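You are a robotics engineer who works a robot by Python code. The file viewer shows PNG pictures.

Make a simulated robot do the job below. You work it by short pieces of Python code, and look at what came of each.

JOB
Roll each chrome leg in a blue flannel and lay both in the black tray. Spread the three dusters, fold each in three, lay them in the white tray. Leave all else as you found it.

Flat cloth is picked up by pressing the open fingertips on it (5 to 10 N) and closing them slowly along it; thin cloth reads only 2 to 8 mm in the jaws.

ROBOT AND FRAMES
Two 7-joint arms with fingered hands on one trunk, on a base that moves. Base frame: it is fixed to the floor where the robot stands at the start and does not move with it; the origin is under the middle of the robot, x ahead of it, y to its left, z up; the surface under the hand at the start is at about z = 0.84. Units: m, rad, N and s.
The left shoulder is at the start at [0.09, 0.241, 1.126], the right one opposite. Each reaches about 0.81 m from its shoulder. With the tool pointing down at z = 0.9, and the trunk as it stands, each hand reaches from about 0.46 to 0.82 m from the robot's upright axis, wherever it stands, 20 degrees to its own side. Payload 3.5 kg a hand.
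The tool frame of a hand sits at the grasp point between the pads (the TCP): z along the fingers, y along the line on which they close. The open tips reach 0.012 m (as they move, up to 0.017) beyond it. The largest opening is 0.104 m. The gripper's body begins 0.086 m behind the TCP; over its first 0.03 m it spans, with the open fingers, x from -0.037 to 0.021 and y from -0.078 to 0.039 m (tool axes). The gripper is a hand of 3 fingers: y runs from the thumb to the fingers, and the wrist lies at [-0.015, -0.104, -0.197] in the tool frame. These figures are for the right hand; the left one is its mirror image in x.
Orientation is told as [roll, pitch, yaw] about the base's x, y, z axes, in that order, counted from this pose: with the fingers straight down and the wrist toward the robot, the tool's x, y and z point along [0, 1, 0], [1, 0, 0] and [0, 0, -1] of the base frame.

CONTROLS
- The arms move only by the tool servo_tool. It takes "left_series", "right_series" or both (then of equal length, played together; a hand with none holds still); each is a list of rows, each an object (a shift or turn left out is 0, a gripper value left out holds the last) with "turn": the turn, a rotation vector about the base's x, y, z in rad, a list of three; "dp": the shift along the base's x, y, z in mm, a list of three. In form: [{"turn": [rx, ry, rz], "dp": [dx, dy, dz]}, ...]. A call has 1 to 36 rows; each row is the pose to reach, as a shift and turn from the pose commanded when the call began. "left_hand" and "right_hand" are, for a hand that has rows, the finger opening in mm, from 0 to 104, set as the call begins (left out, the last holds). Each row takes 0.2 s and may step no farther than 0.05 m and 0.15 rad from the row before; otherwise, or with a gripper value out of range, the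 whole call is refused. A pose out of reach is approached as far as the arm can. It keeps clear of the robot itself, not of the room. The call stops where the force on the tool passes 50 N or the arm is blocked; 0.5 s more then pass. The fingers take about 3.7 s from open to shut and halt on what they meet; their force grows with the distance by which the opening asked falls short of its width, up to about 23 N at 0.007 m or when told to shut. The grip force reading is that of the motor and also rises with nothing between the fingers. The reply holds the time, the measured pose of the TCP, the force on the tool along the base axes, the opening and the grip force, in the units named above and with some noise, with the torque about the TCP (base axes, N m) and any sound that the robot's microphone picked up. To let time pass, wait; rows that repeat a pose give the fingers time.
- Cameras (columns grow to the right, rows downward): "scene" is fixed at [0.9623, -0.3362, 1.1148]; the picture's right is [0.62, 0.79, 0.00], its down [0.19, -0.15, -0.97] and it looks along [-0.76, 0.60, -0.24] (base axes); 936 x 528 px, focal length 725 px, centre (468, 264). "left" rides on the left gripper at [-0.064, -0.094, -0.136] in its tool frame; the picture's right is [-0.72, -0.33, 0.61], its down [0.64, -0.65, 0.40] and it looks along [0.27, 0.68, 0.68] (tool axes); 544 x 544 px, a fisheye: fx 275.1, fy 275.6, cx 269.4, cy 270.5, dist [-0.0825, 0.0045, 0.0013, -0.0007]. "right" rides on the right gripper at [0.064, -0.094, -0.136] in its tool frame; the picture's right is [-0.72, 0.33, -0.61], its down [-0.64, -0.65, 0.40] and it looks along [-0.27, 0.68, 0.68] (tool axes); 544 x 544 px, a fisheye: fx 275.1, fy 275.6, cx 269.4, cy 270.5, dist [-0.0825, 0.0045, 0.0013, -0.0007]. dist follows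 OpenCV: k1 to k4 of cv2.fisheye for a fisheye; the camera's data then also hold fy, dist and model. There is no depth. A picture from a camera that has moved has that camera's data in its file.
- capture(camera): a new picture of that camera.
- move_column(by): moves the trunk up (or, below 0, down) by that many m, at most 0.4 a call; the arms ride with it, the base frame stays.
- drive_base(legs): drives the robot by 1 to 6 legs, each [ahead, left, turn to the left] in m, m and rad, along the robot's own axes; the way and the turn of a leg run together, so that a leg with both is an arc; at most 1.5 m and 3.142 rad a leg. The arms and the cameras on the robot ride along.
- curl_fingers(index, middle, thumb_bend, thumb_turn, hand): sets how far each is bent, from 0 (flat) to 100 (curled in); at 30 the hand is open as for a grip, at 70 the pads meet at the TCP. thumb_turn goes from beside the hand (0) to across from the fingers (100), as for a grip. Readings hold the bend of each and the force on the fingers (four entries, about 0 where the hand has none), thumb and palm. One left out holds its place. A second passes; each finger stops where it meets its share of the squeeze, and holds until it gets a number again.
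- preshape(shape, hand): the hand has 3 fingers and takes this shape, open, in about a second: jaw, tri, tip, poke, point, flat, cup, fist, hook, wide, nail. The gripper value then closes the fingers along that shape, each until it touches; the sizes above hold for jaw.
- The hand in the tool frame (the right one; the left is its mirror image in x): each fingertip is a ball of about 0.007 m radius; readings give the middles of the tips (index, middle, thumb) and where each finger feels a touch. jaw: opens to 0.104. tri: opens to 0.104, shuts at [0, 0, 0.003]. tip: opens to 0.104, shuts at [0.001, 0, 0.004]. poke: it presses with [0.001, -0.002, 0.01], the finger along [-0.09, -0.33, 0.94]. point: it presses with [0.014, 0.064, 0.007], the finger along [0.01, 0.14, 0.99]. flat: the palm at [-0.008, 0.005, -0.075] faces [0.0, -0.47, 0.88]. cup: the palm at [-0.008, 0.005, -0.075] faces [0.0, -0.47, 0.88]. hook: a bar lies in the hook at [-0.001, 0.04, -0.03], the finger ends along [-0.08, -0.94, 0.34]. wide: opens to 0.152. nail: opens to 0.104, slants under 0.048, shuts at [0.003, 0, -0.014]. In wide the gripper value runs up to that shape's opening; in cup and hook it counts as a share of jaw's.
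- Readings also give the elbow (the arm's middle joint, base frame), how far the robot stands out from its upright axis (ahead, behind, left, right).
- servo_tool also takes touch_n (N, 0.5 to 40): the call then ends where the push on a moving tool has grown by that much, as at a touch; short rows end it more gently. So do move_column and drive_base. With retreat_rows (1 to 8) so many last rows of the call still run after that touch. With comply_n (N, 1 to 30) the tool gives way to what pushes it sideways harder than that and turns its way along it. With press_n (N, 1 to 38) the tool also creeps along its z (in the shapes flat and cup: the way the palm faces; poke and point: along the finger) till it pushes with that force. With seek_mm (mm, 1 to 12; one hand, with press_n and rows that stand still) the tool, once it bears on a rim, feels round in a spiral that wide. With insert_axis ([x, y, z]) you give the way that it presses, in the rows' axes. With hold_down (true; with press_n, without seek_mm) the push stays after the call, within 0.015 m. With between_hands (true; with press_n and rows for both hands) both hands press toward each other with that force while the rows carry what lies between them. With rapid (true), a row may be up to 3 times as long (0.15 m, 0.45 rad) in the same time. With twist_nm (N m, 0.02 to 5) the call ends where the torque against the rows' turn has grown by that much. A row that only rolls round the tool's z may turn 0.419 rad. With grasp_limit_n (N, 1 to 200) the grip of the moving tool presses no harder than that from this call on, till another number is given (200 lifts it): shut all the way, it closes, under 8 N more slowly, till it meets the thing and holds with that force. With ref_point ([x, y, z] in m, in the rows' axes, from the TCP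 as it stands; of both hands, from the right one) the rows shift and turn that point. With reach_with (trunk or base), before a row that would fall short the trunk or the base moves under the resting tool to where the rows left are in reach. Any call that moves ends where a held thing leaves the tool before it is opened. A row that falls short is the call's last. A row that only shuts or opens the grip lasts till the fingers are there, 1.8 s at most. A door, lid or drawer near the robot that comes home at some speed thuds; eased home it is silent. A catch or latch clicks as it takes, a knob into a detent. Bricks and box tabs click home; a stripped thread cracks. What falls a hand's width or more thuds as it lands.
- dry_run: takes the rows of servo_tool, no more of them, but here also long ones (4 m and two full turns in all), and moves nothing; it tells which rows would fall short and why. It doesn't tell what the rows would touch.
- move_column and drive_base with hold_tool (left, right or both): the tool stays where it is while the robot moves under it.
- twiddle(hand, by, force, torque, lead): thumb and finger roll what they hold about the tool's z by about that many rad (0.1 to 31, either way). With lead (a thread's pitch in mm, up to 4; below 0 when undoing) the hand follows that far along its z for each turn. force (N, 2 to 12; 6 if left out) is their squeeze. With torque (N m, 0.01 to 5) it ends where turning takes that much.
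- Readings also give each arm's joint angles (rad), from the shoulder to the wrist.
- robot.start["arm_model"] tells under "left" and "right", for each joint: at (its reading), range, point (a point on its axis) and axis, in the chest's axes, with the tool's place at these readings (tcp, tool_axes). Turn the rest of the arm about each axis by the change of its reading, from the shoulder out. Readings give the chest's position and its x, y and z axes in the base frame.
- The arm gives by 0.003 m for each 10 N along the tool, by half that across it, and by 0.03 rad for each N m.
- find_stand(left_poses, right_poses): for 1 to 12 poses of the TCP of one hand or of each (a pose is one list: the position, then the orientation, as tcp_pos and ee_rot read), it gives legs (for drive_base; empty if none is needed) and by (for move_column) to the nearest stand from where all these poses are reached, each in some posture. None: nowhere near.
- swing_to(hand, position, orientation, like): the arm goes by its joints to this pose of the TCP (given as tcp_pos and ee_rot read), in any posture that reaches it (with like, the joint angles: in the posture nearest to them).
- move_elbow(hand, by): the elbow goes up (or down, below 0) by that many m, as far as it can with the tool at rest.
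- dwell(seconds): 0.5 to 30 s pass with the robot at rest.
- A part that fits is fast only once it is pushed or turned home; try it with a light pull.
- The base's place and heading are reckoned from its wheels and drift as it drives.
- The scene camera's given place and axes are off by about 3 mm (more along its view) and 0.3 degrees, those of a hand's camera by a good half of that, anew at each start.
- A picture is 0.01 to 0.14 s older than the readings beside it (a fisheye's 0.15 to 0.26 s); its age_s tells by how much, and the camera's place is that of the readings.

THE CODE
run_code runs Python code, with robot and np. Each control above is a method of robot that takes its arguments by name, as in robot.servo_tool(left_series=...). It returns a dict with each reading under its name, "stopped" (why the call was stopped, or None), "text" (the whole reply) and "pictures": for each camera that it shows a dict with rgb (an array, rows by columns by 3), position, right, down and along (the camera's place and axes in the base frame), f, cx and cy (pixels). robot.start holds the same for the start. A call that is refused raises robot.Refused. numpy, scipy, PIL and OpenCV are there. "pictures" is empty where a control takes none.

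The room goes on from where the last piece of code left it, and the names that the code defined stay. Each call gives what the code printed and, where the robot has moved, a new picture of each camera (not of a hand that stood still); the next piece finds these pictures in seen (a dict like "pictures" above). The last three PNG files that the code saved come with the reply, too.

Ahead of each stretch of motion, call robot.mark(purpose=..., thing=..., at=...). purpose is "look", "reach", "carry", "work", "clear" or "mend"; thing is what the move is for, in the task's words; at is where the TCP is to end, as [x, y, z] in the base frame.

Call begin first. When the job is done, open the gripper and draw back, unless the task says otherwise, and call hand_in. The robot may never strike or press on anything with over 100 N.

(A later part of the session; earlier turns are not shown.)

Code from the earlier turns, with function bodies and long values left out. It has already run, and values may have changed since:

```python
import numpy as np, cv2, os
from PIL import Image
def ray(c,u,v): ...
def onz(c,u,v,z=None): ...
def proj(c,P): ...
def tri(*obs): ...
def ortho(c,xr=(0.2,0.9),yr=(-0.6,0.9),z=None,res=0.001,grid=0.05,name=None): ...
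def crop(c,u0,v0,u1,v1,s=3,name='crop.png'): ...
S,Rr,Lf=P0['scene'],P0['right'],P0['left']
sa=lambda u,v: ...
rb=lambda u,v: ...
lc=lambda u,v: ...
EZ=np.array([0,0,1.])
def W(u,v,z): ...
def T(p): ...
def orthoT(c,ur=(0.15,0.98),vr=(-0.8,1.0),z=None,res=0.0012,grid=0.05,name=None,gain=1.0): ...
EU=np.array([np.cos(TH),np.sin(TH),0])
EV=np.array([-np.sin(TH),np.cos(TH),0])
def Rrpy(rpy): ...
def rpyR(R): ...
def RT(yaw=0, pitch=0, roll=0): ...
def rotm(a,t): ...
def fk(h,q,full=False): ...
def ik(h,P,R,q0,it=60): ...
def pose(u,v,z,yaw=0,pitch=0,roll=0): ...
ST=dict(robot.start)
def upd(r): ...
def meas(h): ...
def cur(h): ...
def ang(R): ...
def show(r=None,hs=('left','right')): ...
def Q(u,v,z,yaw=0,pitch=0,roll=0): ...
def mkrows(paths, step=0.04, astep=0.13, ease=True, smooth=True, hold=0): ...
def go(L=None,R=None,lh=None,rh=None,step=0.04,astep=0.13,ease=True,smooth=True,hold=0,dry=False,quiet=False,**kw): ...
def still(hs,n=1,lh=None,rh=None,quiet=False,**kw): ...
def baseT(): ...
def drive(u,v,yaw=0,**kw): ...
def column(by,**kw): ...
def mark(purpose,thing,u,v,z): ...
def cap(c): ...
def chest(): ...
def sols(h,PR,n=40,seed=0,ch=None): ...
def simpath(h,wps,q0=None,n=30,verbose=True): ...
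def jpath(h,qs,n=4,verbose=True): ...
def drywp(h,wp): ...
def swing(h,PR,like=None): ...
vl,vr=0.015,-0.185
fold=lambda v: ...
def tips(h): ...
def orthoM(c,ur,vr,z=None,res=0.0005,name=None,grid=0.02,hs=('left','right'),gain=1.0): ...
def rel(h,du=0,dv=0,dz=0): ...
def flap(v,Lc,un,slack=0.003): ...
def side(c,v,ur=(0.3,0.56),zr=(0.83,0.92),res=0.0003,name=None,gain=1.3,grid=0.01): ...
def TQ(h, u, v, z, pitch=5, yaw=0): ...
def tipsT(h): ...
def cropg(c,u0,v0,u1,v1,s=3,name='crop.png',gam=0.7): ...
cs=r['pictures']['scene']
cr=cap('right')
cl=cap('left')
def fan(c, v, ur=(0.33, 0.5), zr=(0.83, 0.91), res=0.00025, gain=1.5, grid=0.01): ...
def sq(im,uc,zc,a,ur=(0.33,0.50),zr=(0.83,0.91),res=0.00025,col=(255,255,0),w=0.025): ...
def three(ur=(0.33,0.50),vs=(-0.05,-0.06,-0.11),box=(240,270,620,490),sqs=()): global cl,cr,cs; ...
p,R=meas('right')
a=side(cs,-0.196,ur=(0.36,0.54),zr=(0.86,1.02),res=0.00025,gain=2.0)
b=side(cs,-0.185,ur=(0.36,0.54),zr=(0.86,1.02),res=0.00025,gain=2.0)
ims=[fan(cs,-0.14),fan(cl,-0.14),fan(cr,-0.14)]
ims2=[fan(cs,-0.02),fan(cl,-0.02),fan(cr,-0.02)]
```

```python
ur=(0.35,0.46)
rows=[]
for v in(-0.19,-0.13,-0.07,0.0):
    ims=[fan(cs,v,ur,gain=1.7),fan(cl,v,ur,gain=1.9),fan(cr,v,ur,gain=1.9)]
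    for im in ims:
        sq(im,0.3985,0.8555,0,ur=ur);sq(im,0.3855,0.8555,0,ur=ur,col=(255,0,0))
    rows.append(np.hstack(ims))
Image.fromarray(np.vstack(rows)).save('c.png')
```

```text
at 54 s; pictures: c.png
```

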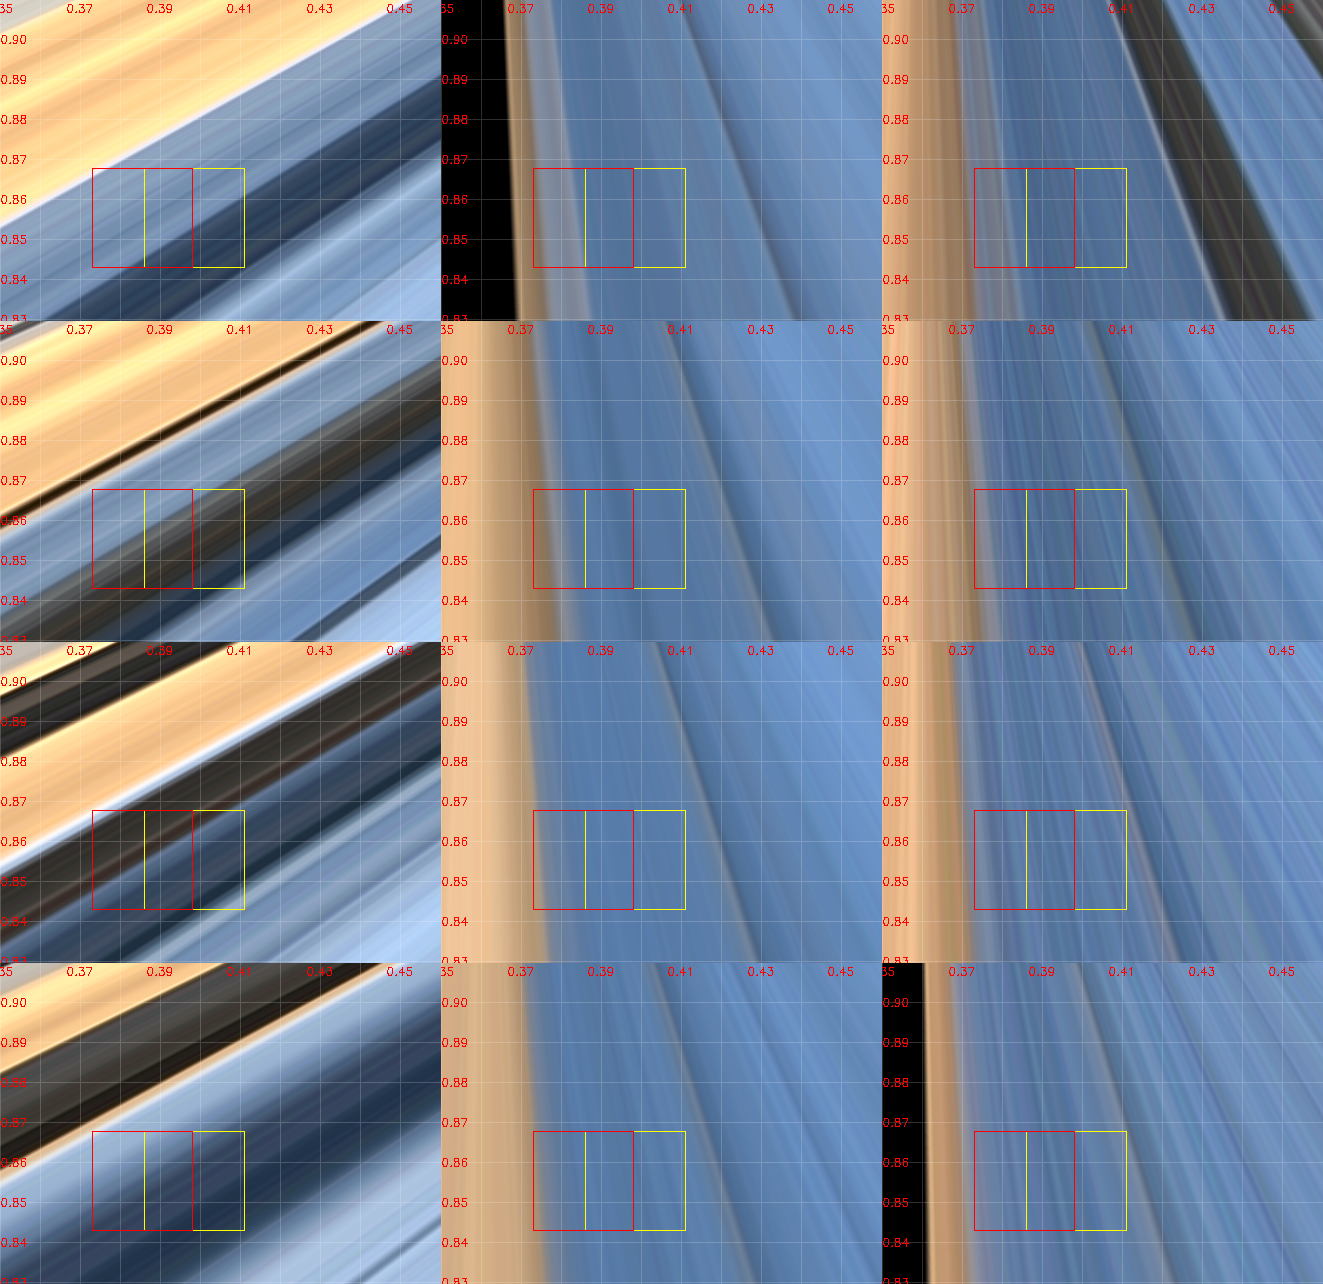

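```python
mark('work','chrome leg in flannel',0.445,-0.085,0.88)
go(L=[TQ('left',0.405,vl,0.895),TQ('left',0.399,vl,0.884)],R=[TQ('right',0.404,vr,0.894),TQ('right',0.398,vr,0.883)],step=0.012,quiet=True)
go(L=[TQ('left',0.399,vl,0.8805)],R=[TQ('right',0.398,vr,0.8795)],step=0.002,ease=False,hold=3,press_n=3)
print(tipsT('left')[2],tipsT('right')[2])
def brief(r=None):
    if r is not None and r.get('stopped'):print('STOPPED',r['stopped'])
    print(' | '.join('%s th %s F %s'%(h[0],np.round(tipsT(h)[2],4),np.round(T(ST[h+'_force']),1)) for h in('left','right')))
r=go(L=[rel('left',0.010)],R=[rel('right',0.010)],step=0.002,ease=False,hold=2,press_n=3,quiet=True);brief(r)
def three(ur=(0.35,0.46),vs=(-0.13,-0.02),box=(240,270,620,490),sqs=(),fresh=True):
    global cs,cl,cr
    if fresh: cs=cap('scene');cl=cap('left');cr=cap('right')
    rows=[]
    for v in vs:
        ims=[fan(cs,v,ur,gain=1.7),fan(cl,v,ur,gain=1.9),fan(cr,v,ur,gain=1.9)]
        for im in ims:
            for s in sqs: sq(im,*s,ur=ur)
        rows.append(np.hstack(ims))
    Image.fromarray(np.vstack(rows)).save('a.png');cropg(cs,*box,3,'b.png')
three(vs=(-0.14,-0.06))
```

```text
L uvz [0.4222 0.0154 0.8803] ypr [-0.2  4.8 -0.1] F [0.3 0.1 2.9] open 0.0297 gf 0.1 ff [0.0, 0.0, 0.0, 0.0, 1.3, 0.1]
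R uvz [ 0.4213 -0.1845  0.8791] ypr [ 0.1  5.2 -0. ] F [ 0.5 -1.   3.7] open 0.029 gf 0.1 ff [0.0, 0.0, 0.1, 0.1, 0.3, 0.0]
  | left joints allow a turn about the tool's z of: [2.443, -0.698]
  | right joints allow a turn about the tool's z of: [2.094, -0.873]
  | stops so far: 1, the hardest at 85 N
[0.4002 0.0152 0.8789] [ 0.3974 -0.1847  0.8788]
l th [0.4087 0.0155 0.88  ] F [-1.4 -0.1  2.8] | r th [ 0.407  -0.1848  0.8782] F [-1.  -1.6  4.4]
at 58 s; pictures: scene, right, left, a.png, b.png
```

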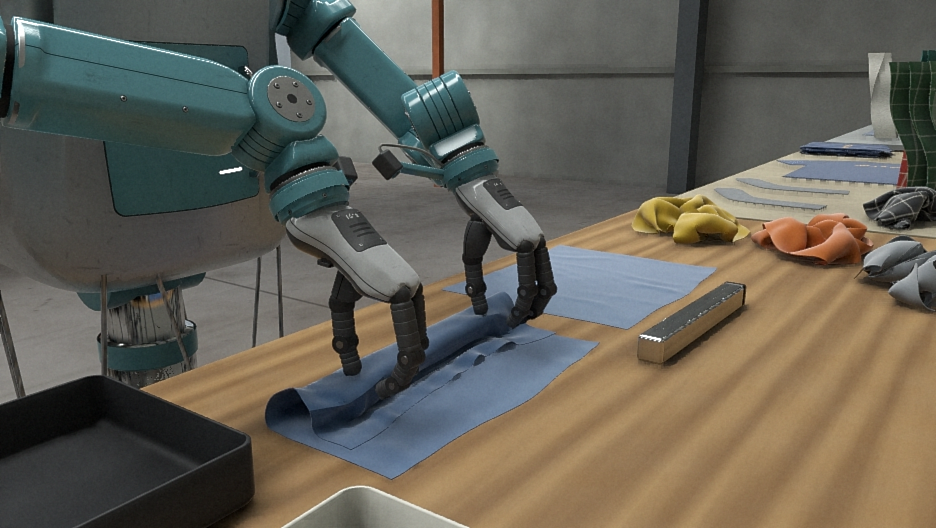

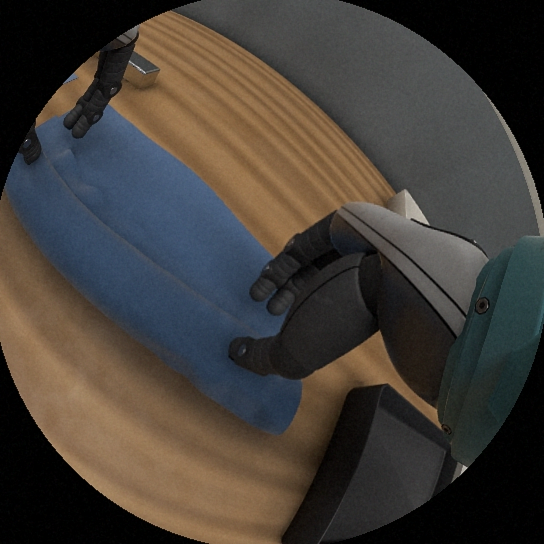

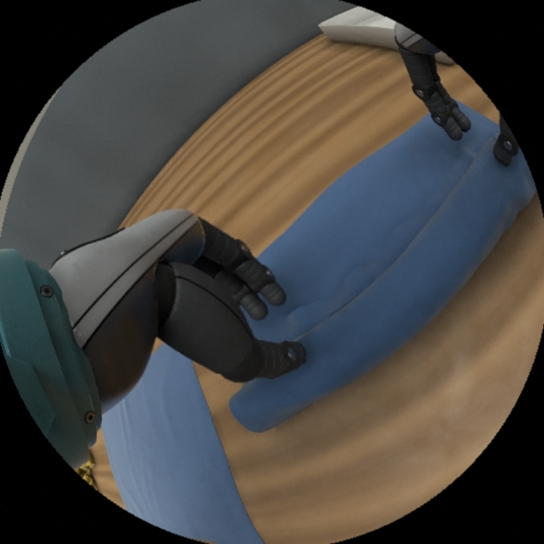

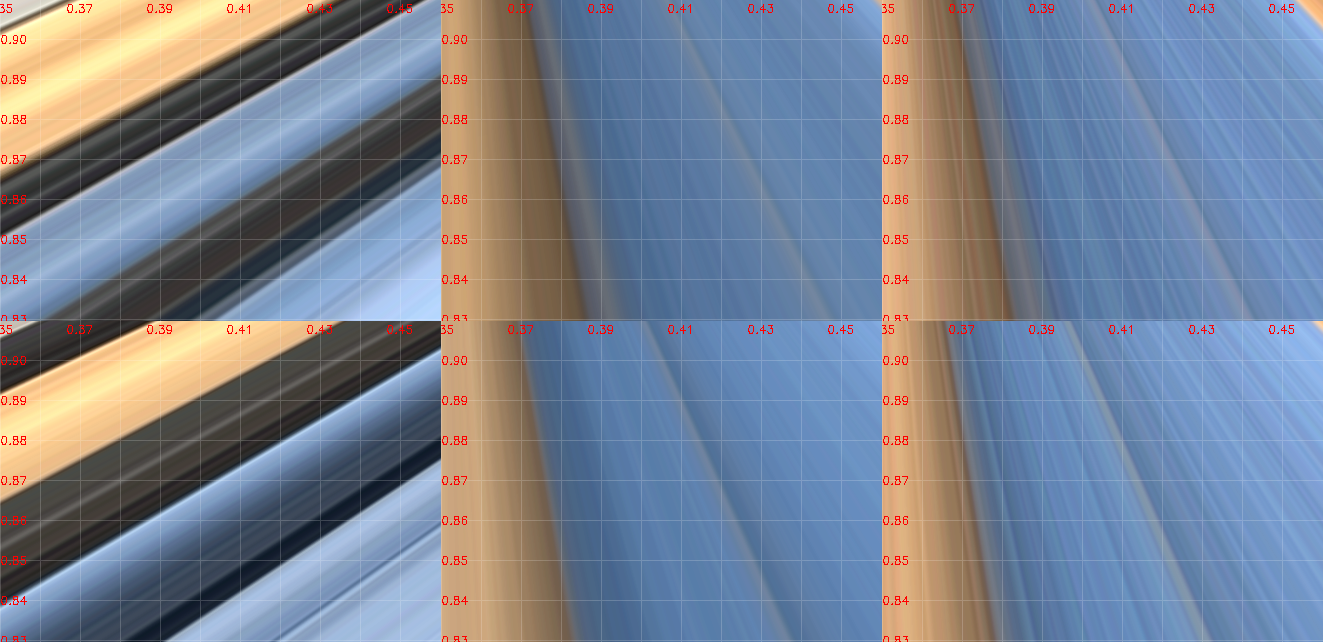

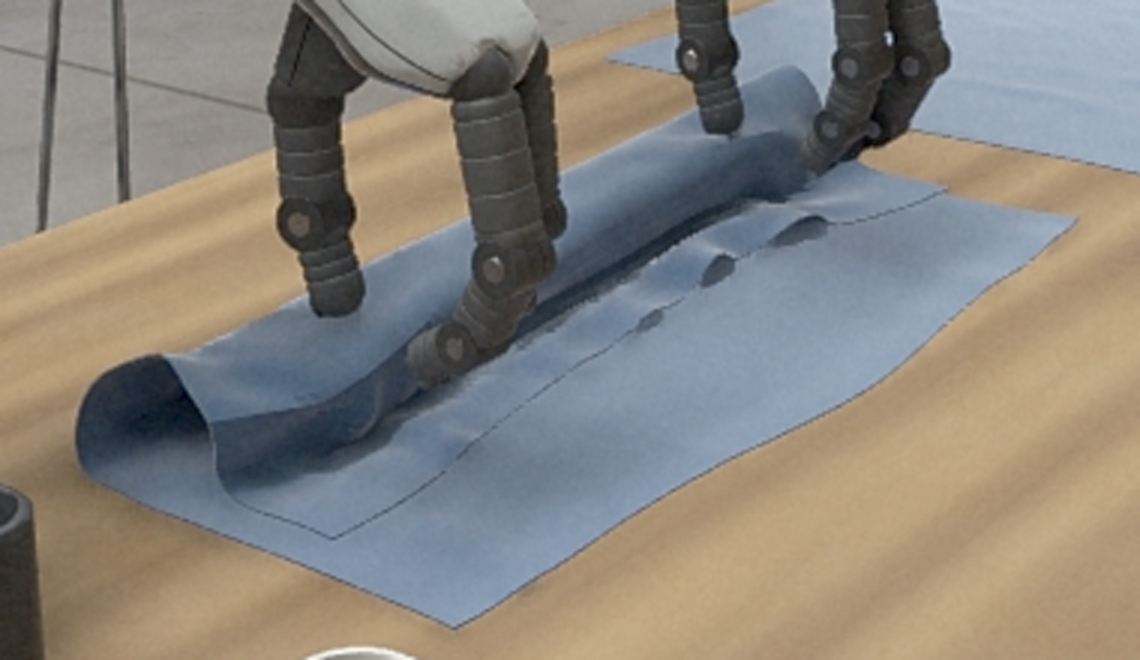

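```python
for i in range(2):
    r=go(L=[rel('left',0.0045)],R=[rel('right',0.0045)],step=0.002,ease=False,hold=2,press_n=3,quiet=True);brief(r)
    if r['stopped']:break
three(ur=(0.36,0.47),vs=(-0.14,-0.06))
```

```text
l th [0.4146 0.0151 0.8797] F [-1.2 -1.3  2.1] | r th [ 0.4131 -0.185   0.8785] F [-1.2 -0.7  2.5]
l th [0.4196 0.0138 0.8798] F [-1.4  0.1  2.3] | r th [ 0.4166 -0.1848  0.877 ] F [-1.  -0.4  2.8]
at 61 s; pictures: scene, right, left, a.png, b.png
```

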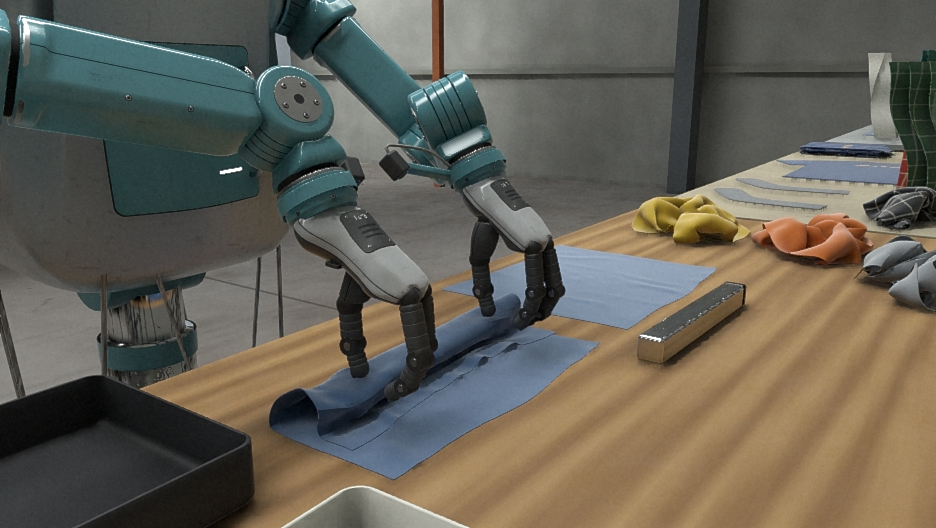

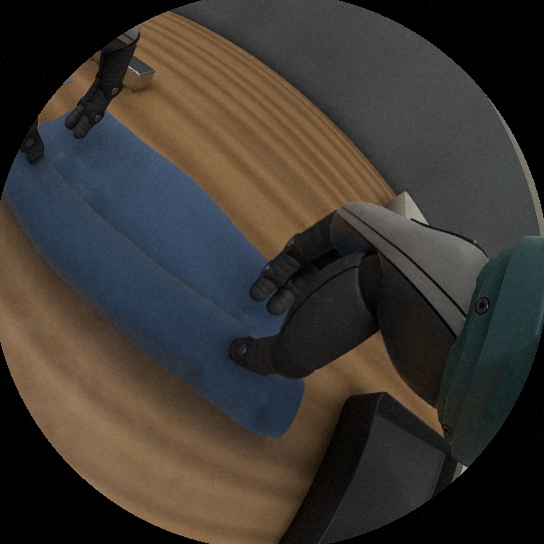

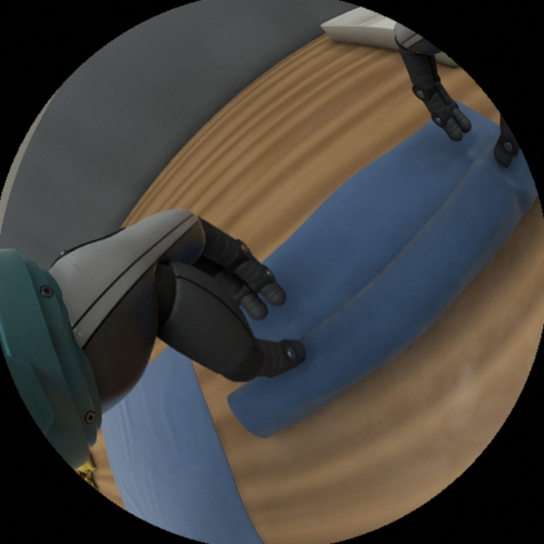

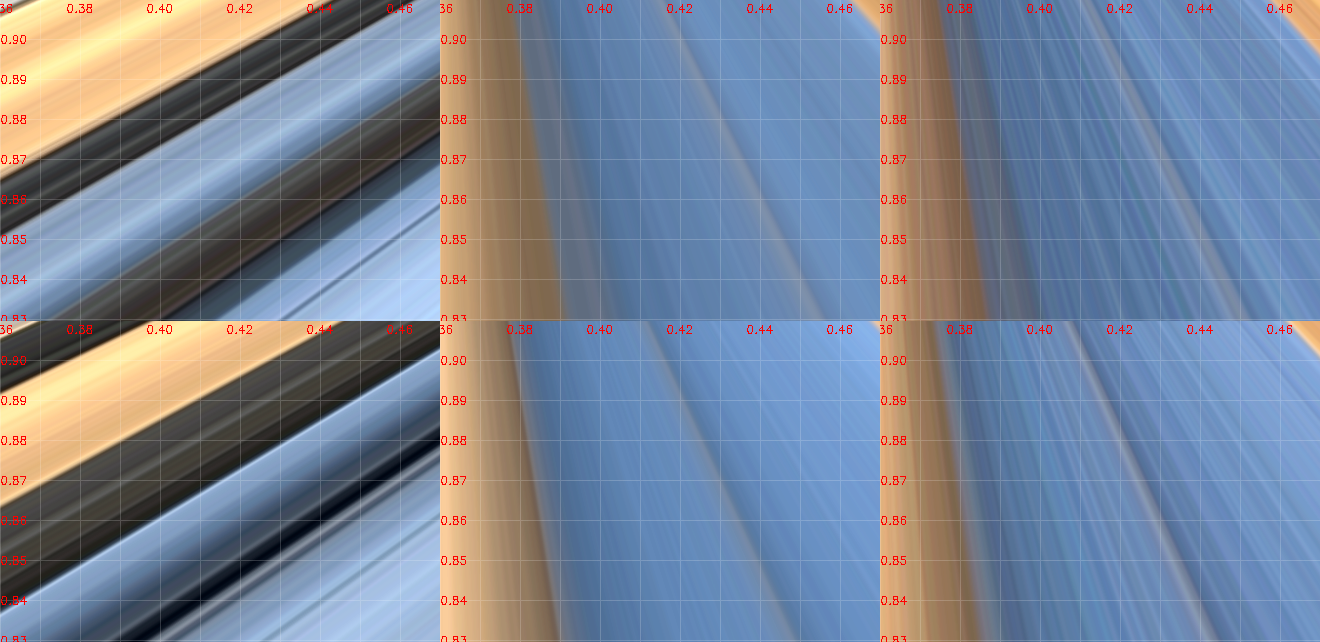

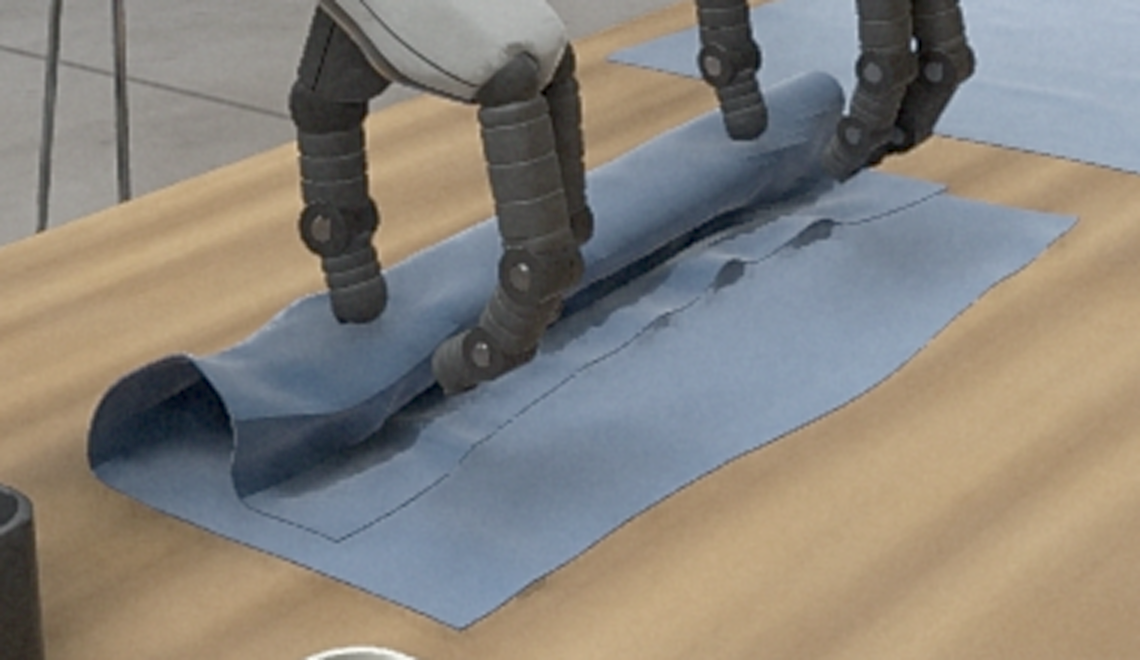

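```python
def onv(c,u,v,vv):
    r=ray(c,u,v);p=np.array(c['position']);return T(p+r*(vv-p@EV)/(r@EV))
print(onv(cs,295,381,-0.2146),onv(cs,339,369.3,-0.2146))
side(cs,-0.2146,ur=(0.34,0.48),zr=(0.83,0.91),res=0.00015,gain=2.0,name='a.png')
cropg(cr,130,280,330,460,5,'b.png')
```

```text
[ 0.3713 -0.2146  0.868 ] [ 0.4247 -0.2146  0.8912]
at 61 s; pictures: a.png, b.png
```

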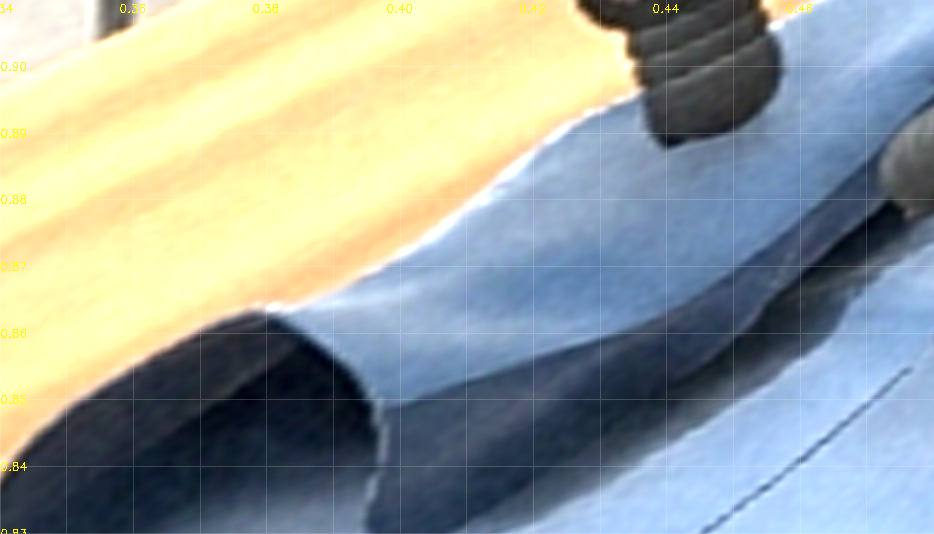

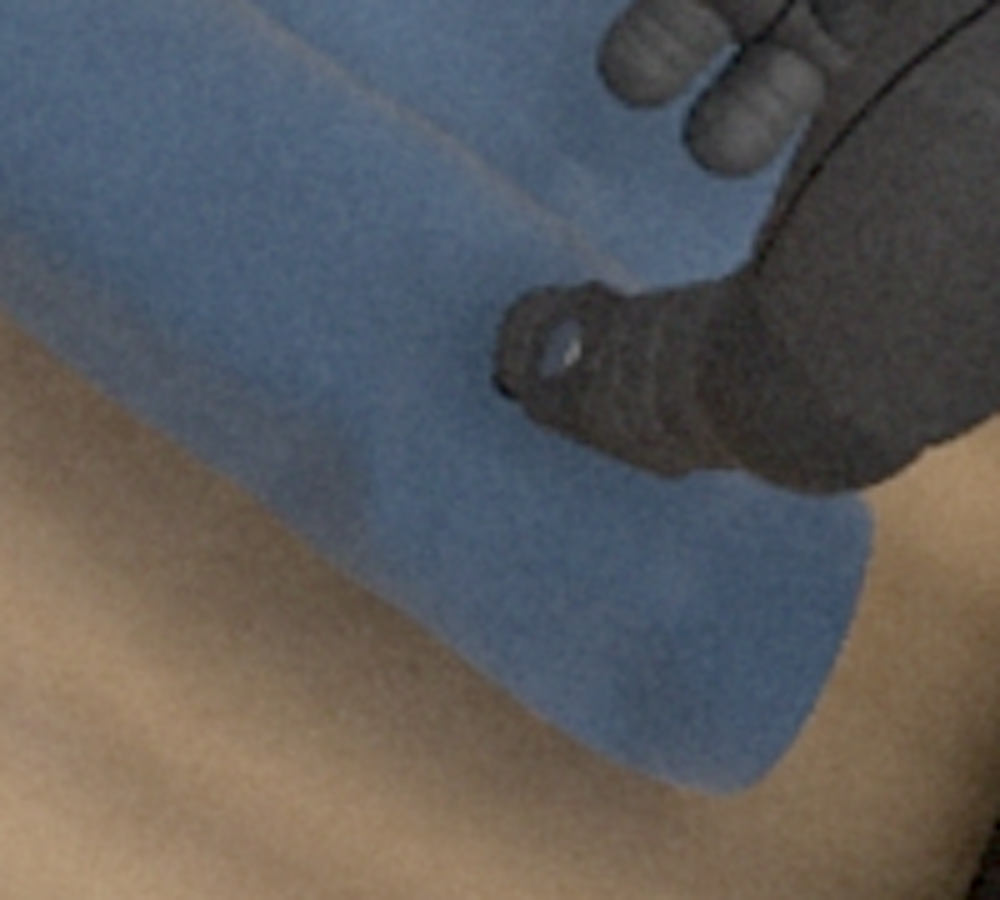

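```python
for i in range(2):
    r=go(L=[rel('left',0.005,0,-0.0007)],R=[rel('right',0.005,0,-0.0005)],step=0.0025,ease=False,hold=2,quiet=True);brief(r)
    if r['stopped']:break
three(ur=(0.36,0.47),vs=(-0.14,-0.06))
```

```text
l th [0.423  0.0144 0.8797] F [-2.  -0.4  4.3] | r th [ 0.4232 -0.1838  0.878 ] F [-1.1  0.2  4.5]
l th [0.4301 0.0164 0.8788] F [-1.1  0.2  5.2] | r th [ 0.4256 -0.1838  0.8784] F [-0.8 -0.2  6.1]
at 64 s; pictures: scene, right, left, a.png, b.png
```

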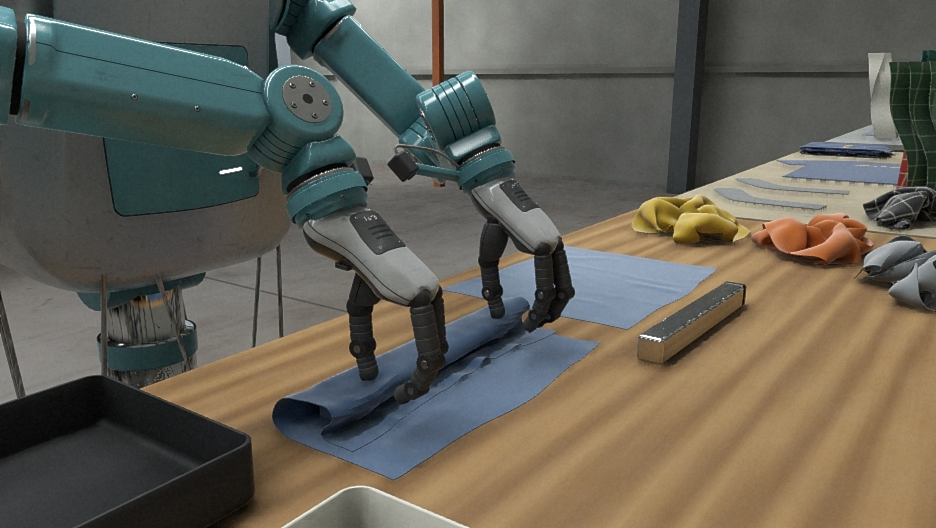

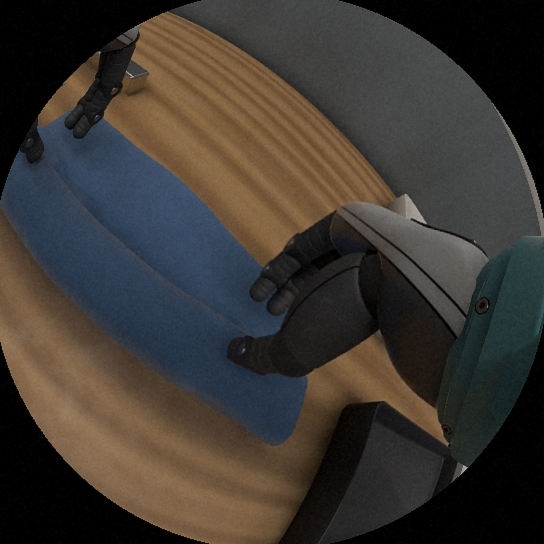

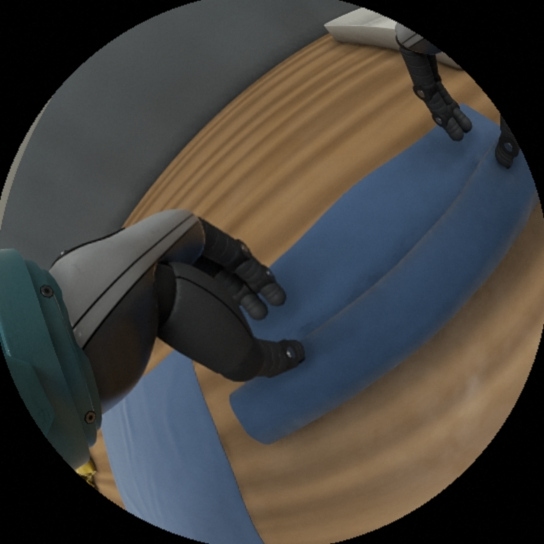

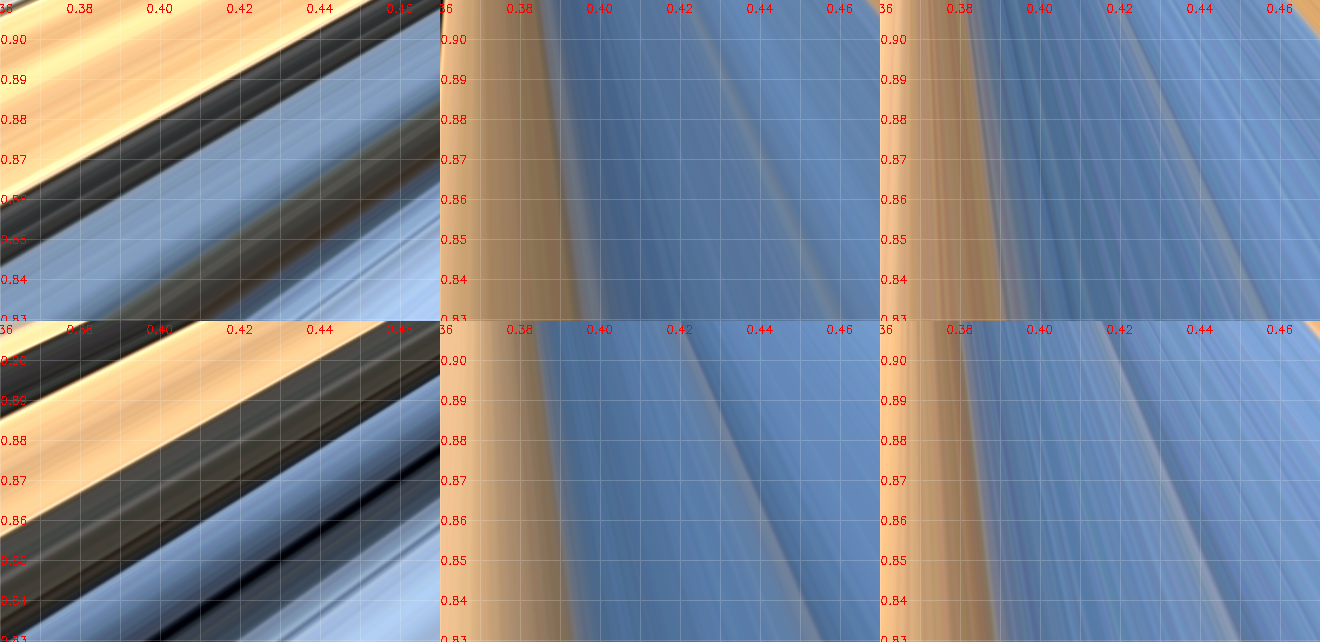

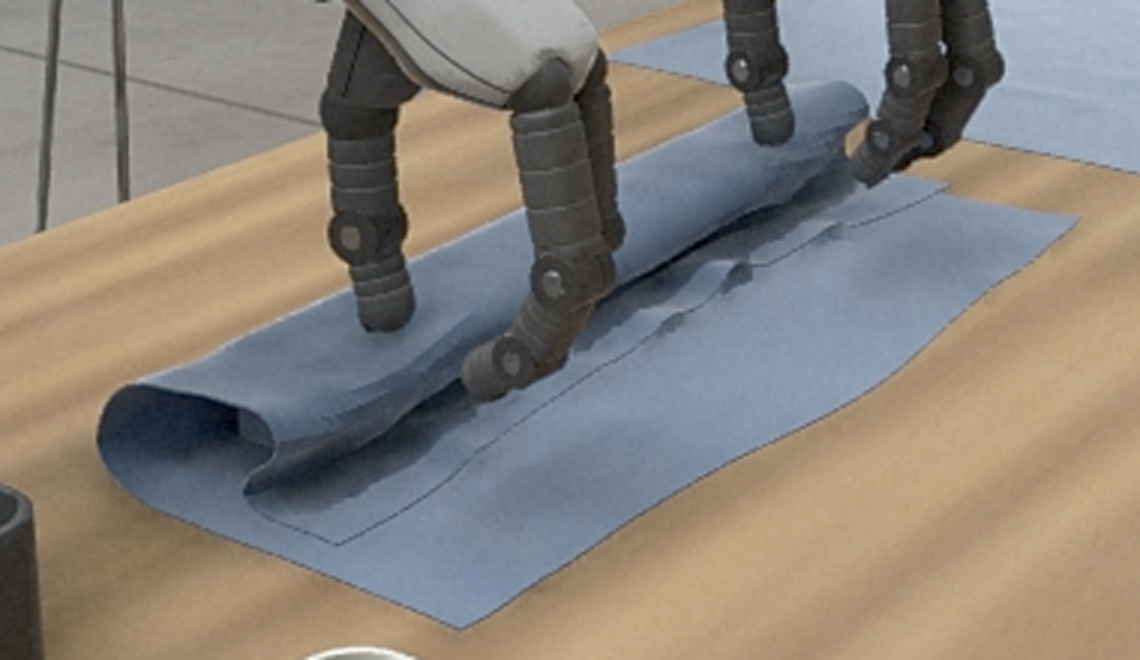

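```python
print(onv(cs,319.3,415.7,-0.2146))
mark('reach','blue flannel far edge',0.505,-0.085,0.855)
go(L=[rel('left',0.0,0,0.012),Q(0.485,vl,0.897),Q(0.505,vl,0.87)],R=[rel('right',0.0,0,0.012),Q(0.482,vr,0.897),Q(0.501,vr,0.87)],lh=18,rh=18,step=0.018,hold=1)
cr=cap('right');cl=cap('left')
a=orthoM(cl,(0.36,0.58),(-0.3,0.12),0.843,gain=1.5);b=orthoM(cr,(0.36,0.58),(-0.3,0.12),0.843,gain=1.5)
Image.fromarray(np.vstack([a,b])).save('a.png');print(tipsT('left'),tipsT('right'))
```

```text
[ 0.399  -0.2146  0.8434]
L uvz [0.5048 0.0157 0.8683] ypr [0.2 0.1 0.1] F [-0.5 -0.6  0.5] open 0.0196 gf 0.0 ff [0.0, 0.0, 0.0, 0.0, 0.0, 0.1]
R uvz [ 0.5015 -0.1849  0.8687] ypr [ 0.1 -0.1 -0. ] F [ 0.2 -0.2 -0.7] open 0.0175 gf 0.0 ff [0.0, 0.1, 0.0, 0.1, 0.0, 0.0]
  | left joints allow a turn about the tool's z of: [1.571, -1.396]
  | right joints allow a turn about the tool's z of: [1.396, -0.698]
  | stops so far: 1, the hardest at 85 N
[[0.5209 0.0088 0.8645]
 [0.5208 0.0271 0.864 ]
 [0.4879 0.0153 0.8655]] [[ 0.5181 -0.1789  0.8644]
 [ 0.5182 -0.196   0.8652]
 [ 0.4856 -0.1853  0.8658]]
at 66 s; pictures: scene, right, left, a.png
```

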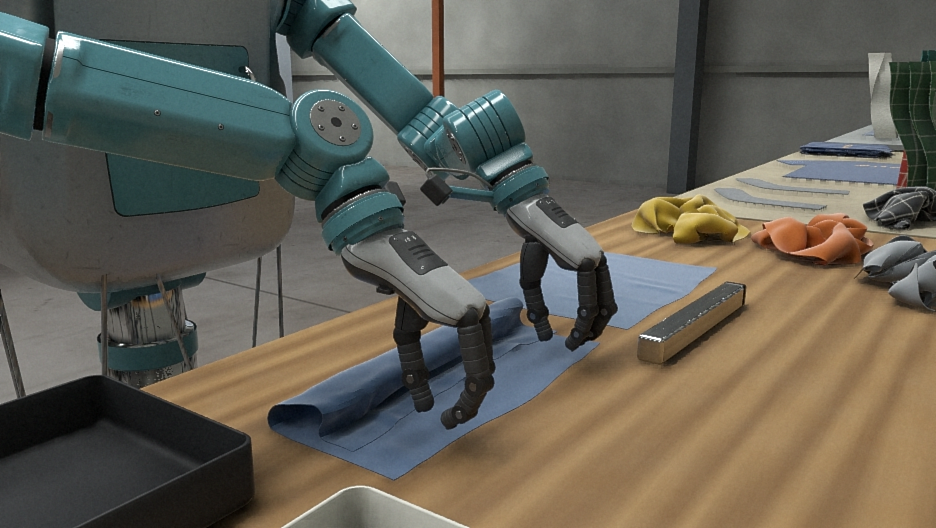

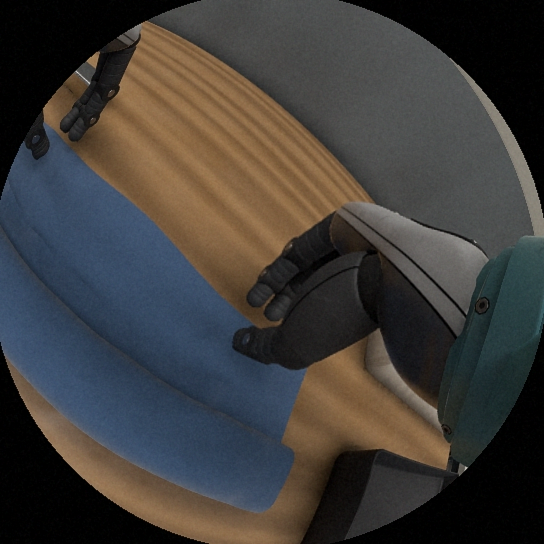

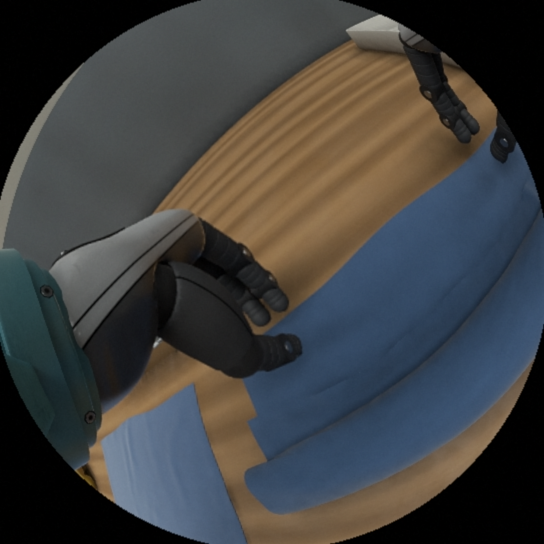

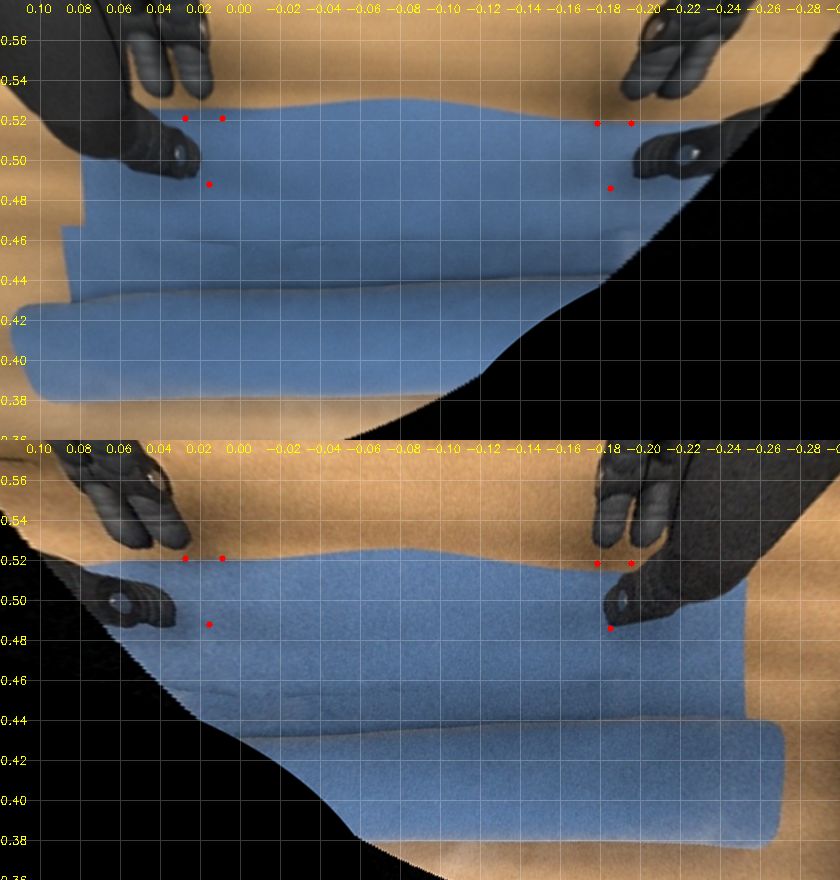

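```python
go(L=[Q(0.504,vl,0.8565)],R=[Q(0.4975,vr,0.8555)],step=0.005,ease=False,hold=2,press_n=6)
mark('work','blue flannel far edge',0.495,-0.085,0.853)
go(L=[rel('left',-0.005)],R=[rel('right',-0.005)],lh=0,rh=0,step=0.002,ease=False,hold=4,press_n=6)
cs=cap('scene');cr=cap('right');cl=cap('left')
cropg(cs,240,270,620,490,3.5,'b.png')
a=cropg(cl,170,260,370,460,3.5,None);b=cropg(cr,170,240,370,440,3.5,None);Image.fromarray(np.hstack([a,b])).save('c.png')
print(tipsT('left'),tipsT('right'))
```

```text
L uvz [0.505  0.015  0.8545] ypr [ 0.1 -0.4 -0.2] F [-0.8 -0.6  9.5] open 0.0165 gf 0.1 ff [0.0, 0.0, 0.1, 0.1, 2.5, 0.1]
R uvz [ 0.4985 -0.1841  0.8522] ypr [ 0.1 -0.5  0.1] F [ 1.5 -0.7  7.3] open 0.0193 gf 0.1 ff [0.0, 0.1, 0.0, 0.0, 1.8, 0.0]
  | left joints allow a turn about the tool's z of: [1.571, -1.396]
  | right joints allow a turn about the tool's z of: [1.396, -0.698]
  | stops so far: 1, the hardest at 85 N
L uvz [0.4991 0.0147 0.8546] ypr [ 0.1 -0.1 -0. ] F [-0.  -0.8  3.7] open 0.0 gf 23.0 ff [0.0, 0.0, 0.0, 0.1, 0.1, 0.0]
R uvz [ 0.492  -0.1841  0.8528] ypr [ 0.2 -0.2  0.1] F [-1.1  0.4  5.3] open 0.0 gf 22.8 ff [0.0, 0.0, 0.0, 0.1, 0.0, 0.0]
  | left joints allow a turn about the tool's z of: [1.745, -1.396]
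  | right joints allow a turn about the tool's z of: [1.396, -0.698]
  | stops so far: 1, the hardest at 85 N
[[0.4979 0.009  0.8524]
 [0.499  0.0246 0.8509]
 [0.4987 0.0167 0.8516]] [[ 0.4932 -0.1784  0.8484]
 [ 0.4883 -0.194   0.8498]
 [ 0.4883 -0.1838  0.8486]]
at 69 s; pictures: scene, right, left, b.png, c.png
```

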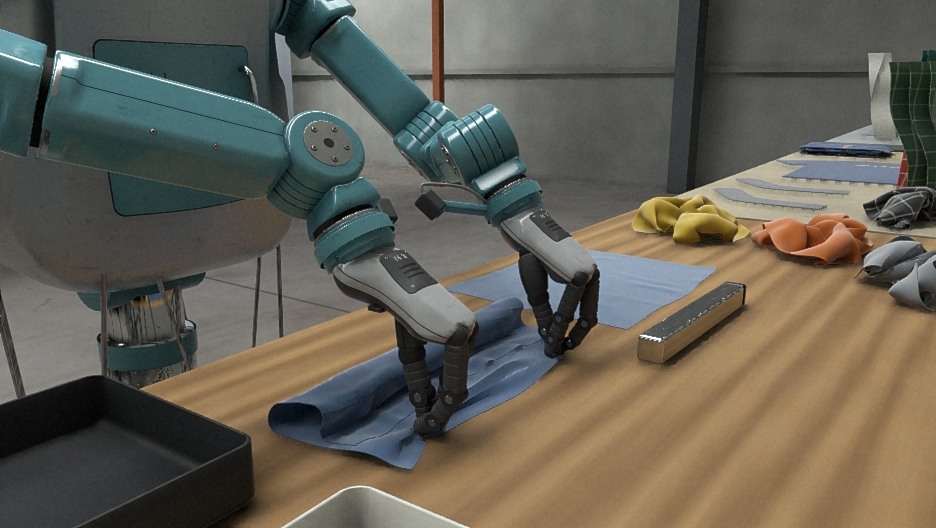

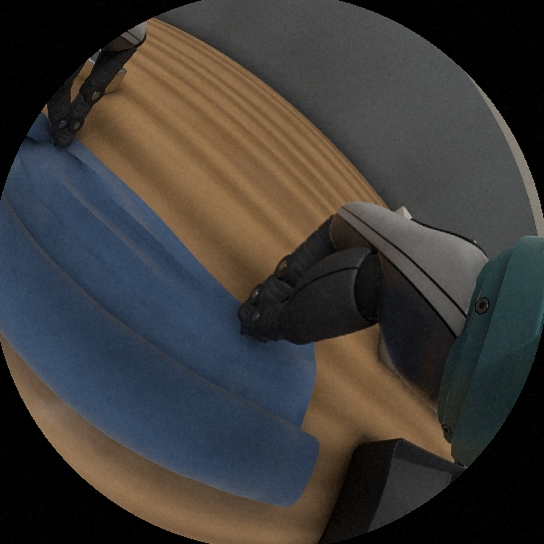

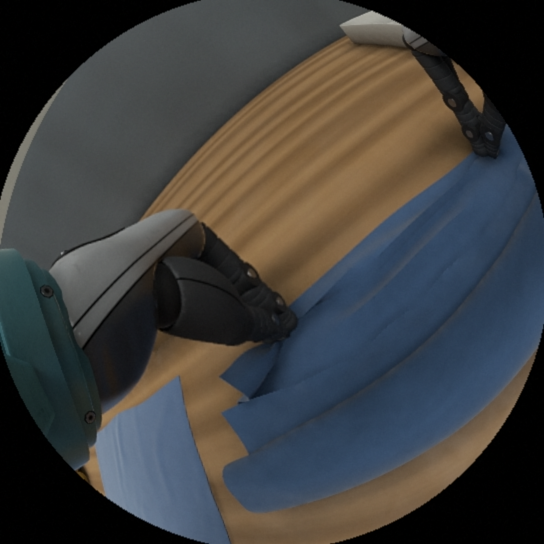

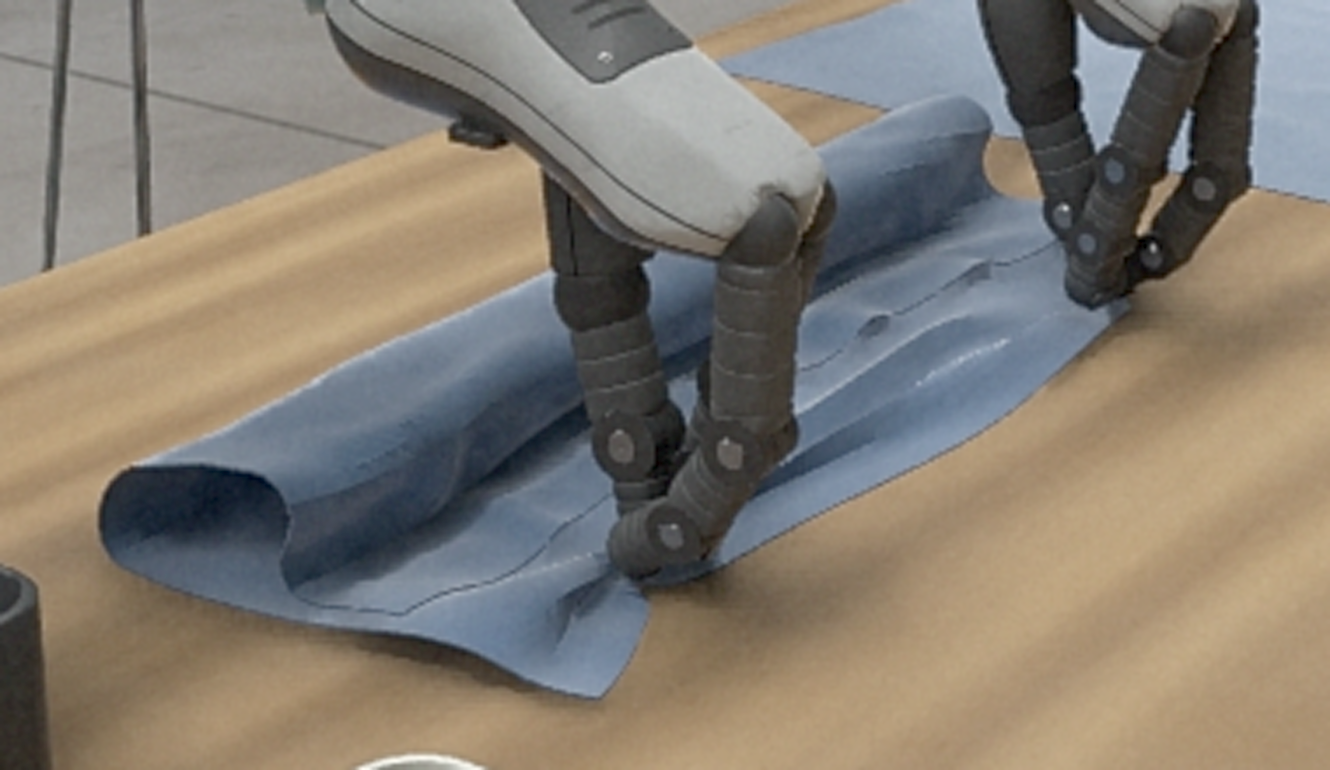

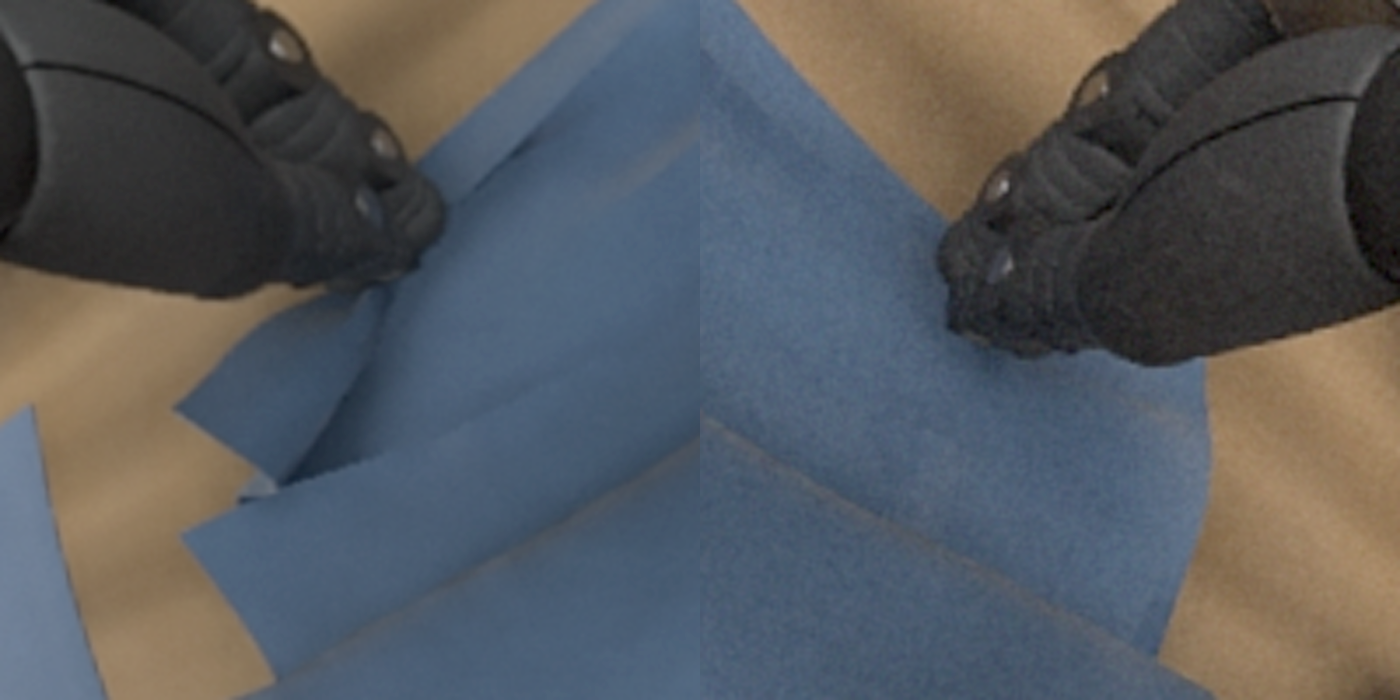

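```python
def arcpts(v,un,r,degs,pit,zb=0.852): return [Q(un+r*np.cos(np.radians(a)),v,zb+r*np.sin(np.radians(a)),0,p) for a,p in zip(degs,pit)]
mark('work','blue flannel',0.355,-0.085,0.87)
go(L=arcpts(vl,0.422,0.076,[20,45,65],[0,-3,-6]),R=arcpts(vr,0.422,0.071,[20,45,65],[0,-3,-6]),step=0.014)
cs=cap('scene');cropg(cs,240,250,620,490,3.5,'b.png');
```

```text
L uvz [0.4541 0.0153 0.9179] ypr [ 0.2 -5.8  0.1] F [ 0.1 -0.8  0.1] open 0.0 gf 23.2 ff [0.1, 0.0, 0.0, 0.0, 0.0, 0.1]
R uvz [ 0.4529 -0.1859  0.9135] ypr [-0.3 -6.   0.1] F [ 0.6 -0.4 -1.3] open 0.0 gf 3.3 ff [0.0, 0.1, 0.1, 0.0, 0.1, 0.1]
  | left joints allow a turn about the tool's z of: [2.793, -1.222]
  | right joints allow a turn about the tool's z of: [2.618, -0.873]
  | stops so far: 1, the hardest at 85 N
at 72 s; pictures: scene, right, left, b.png
```

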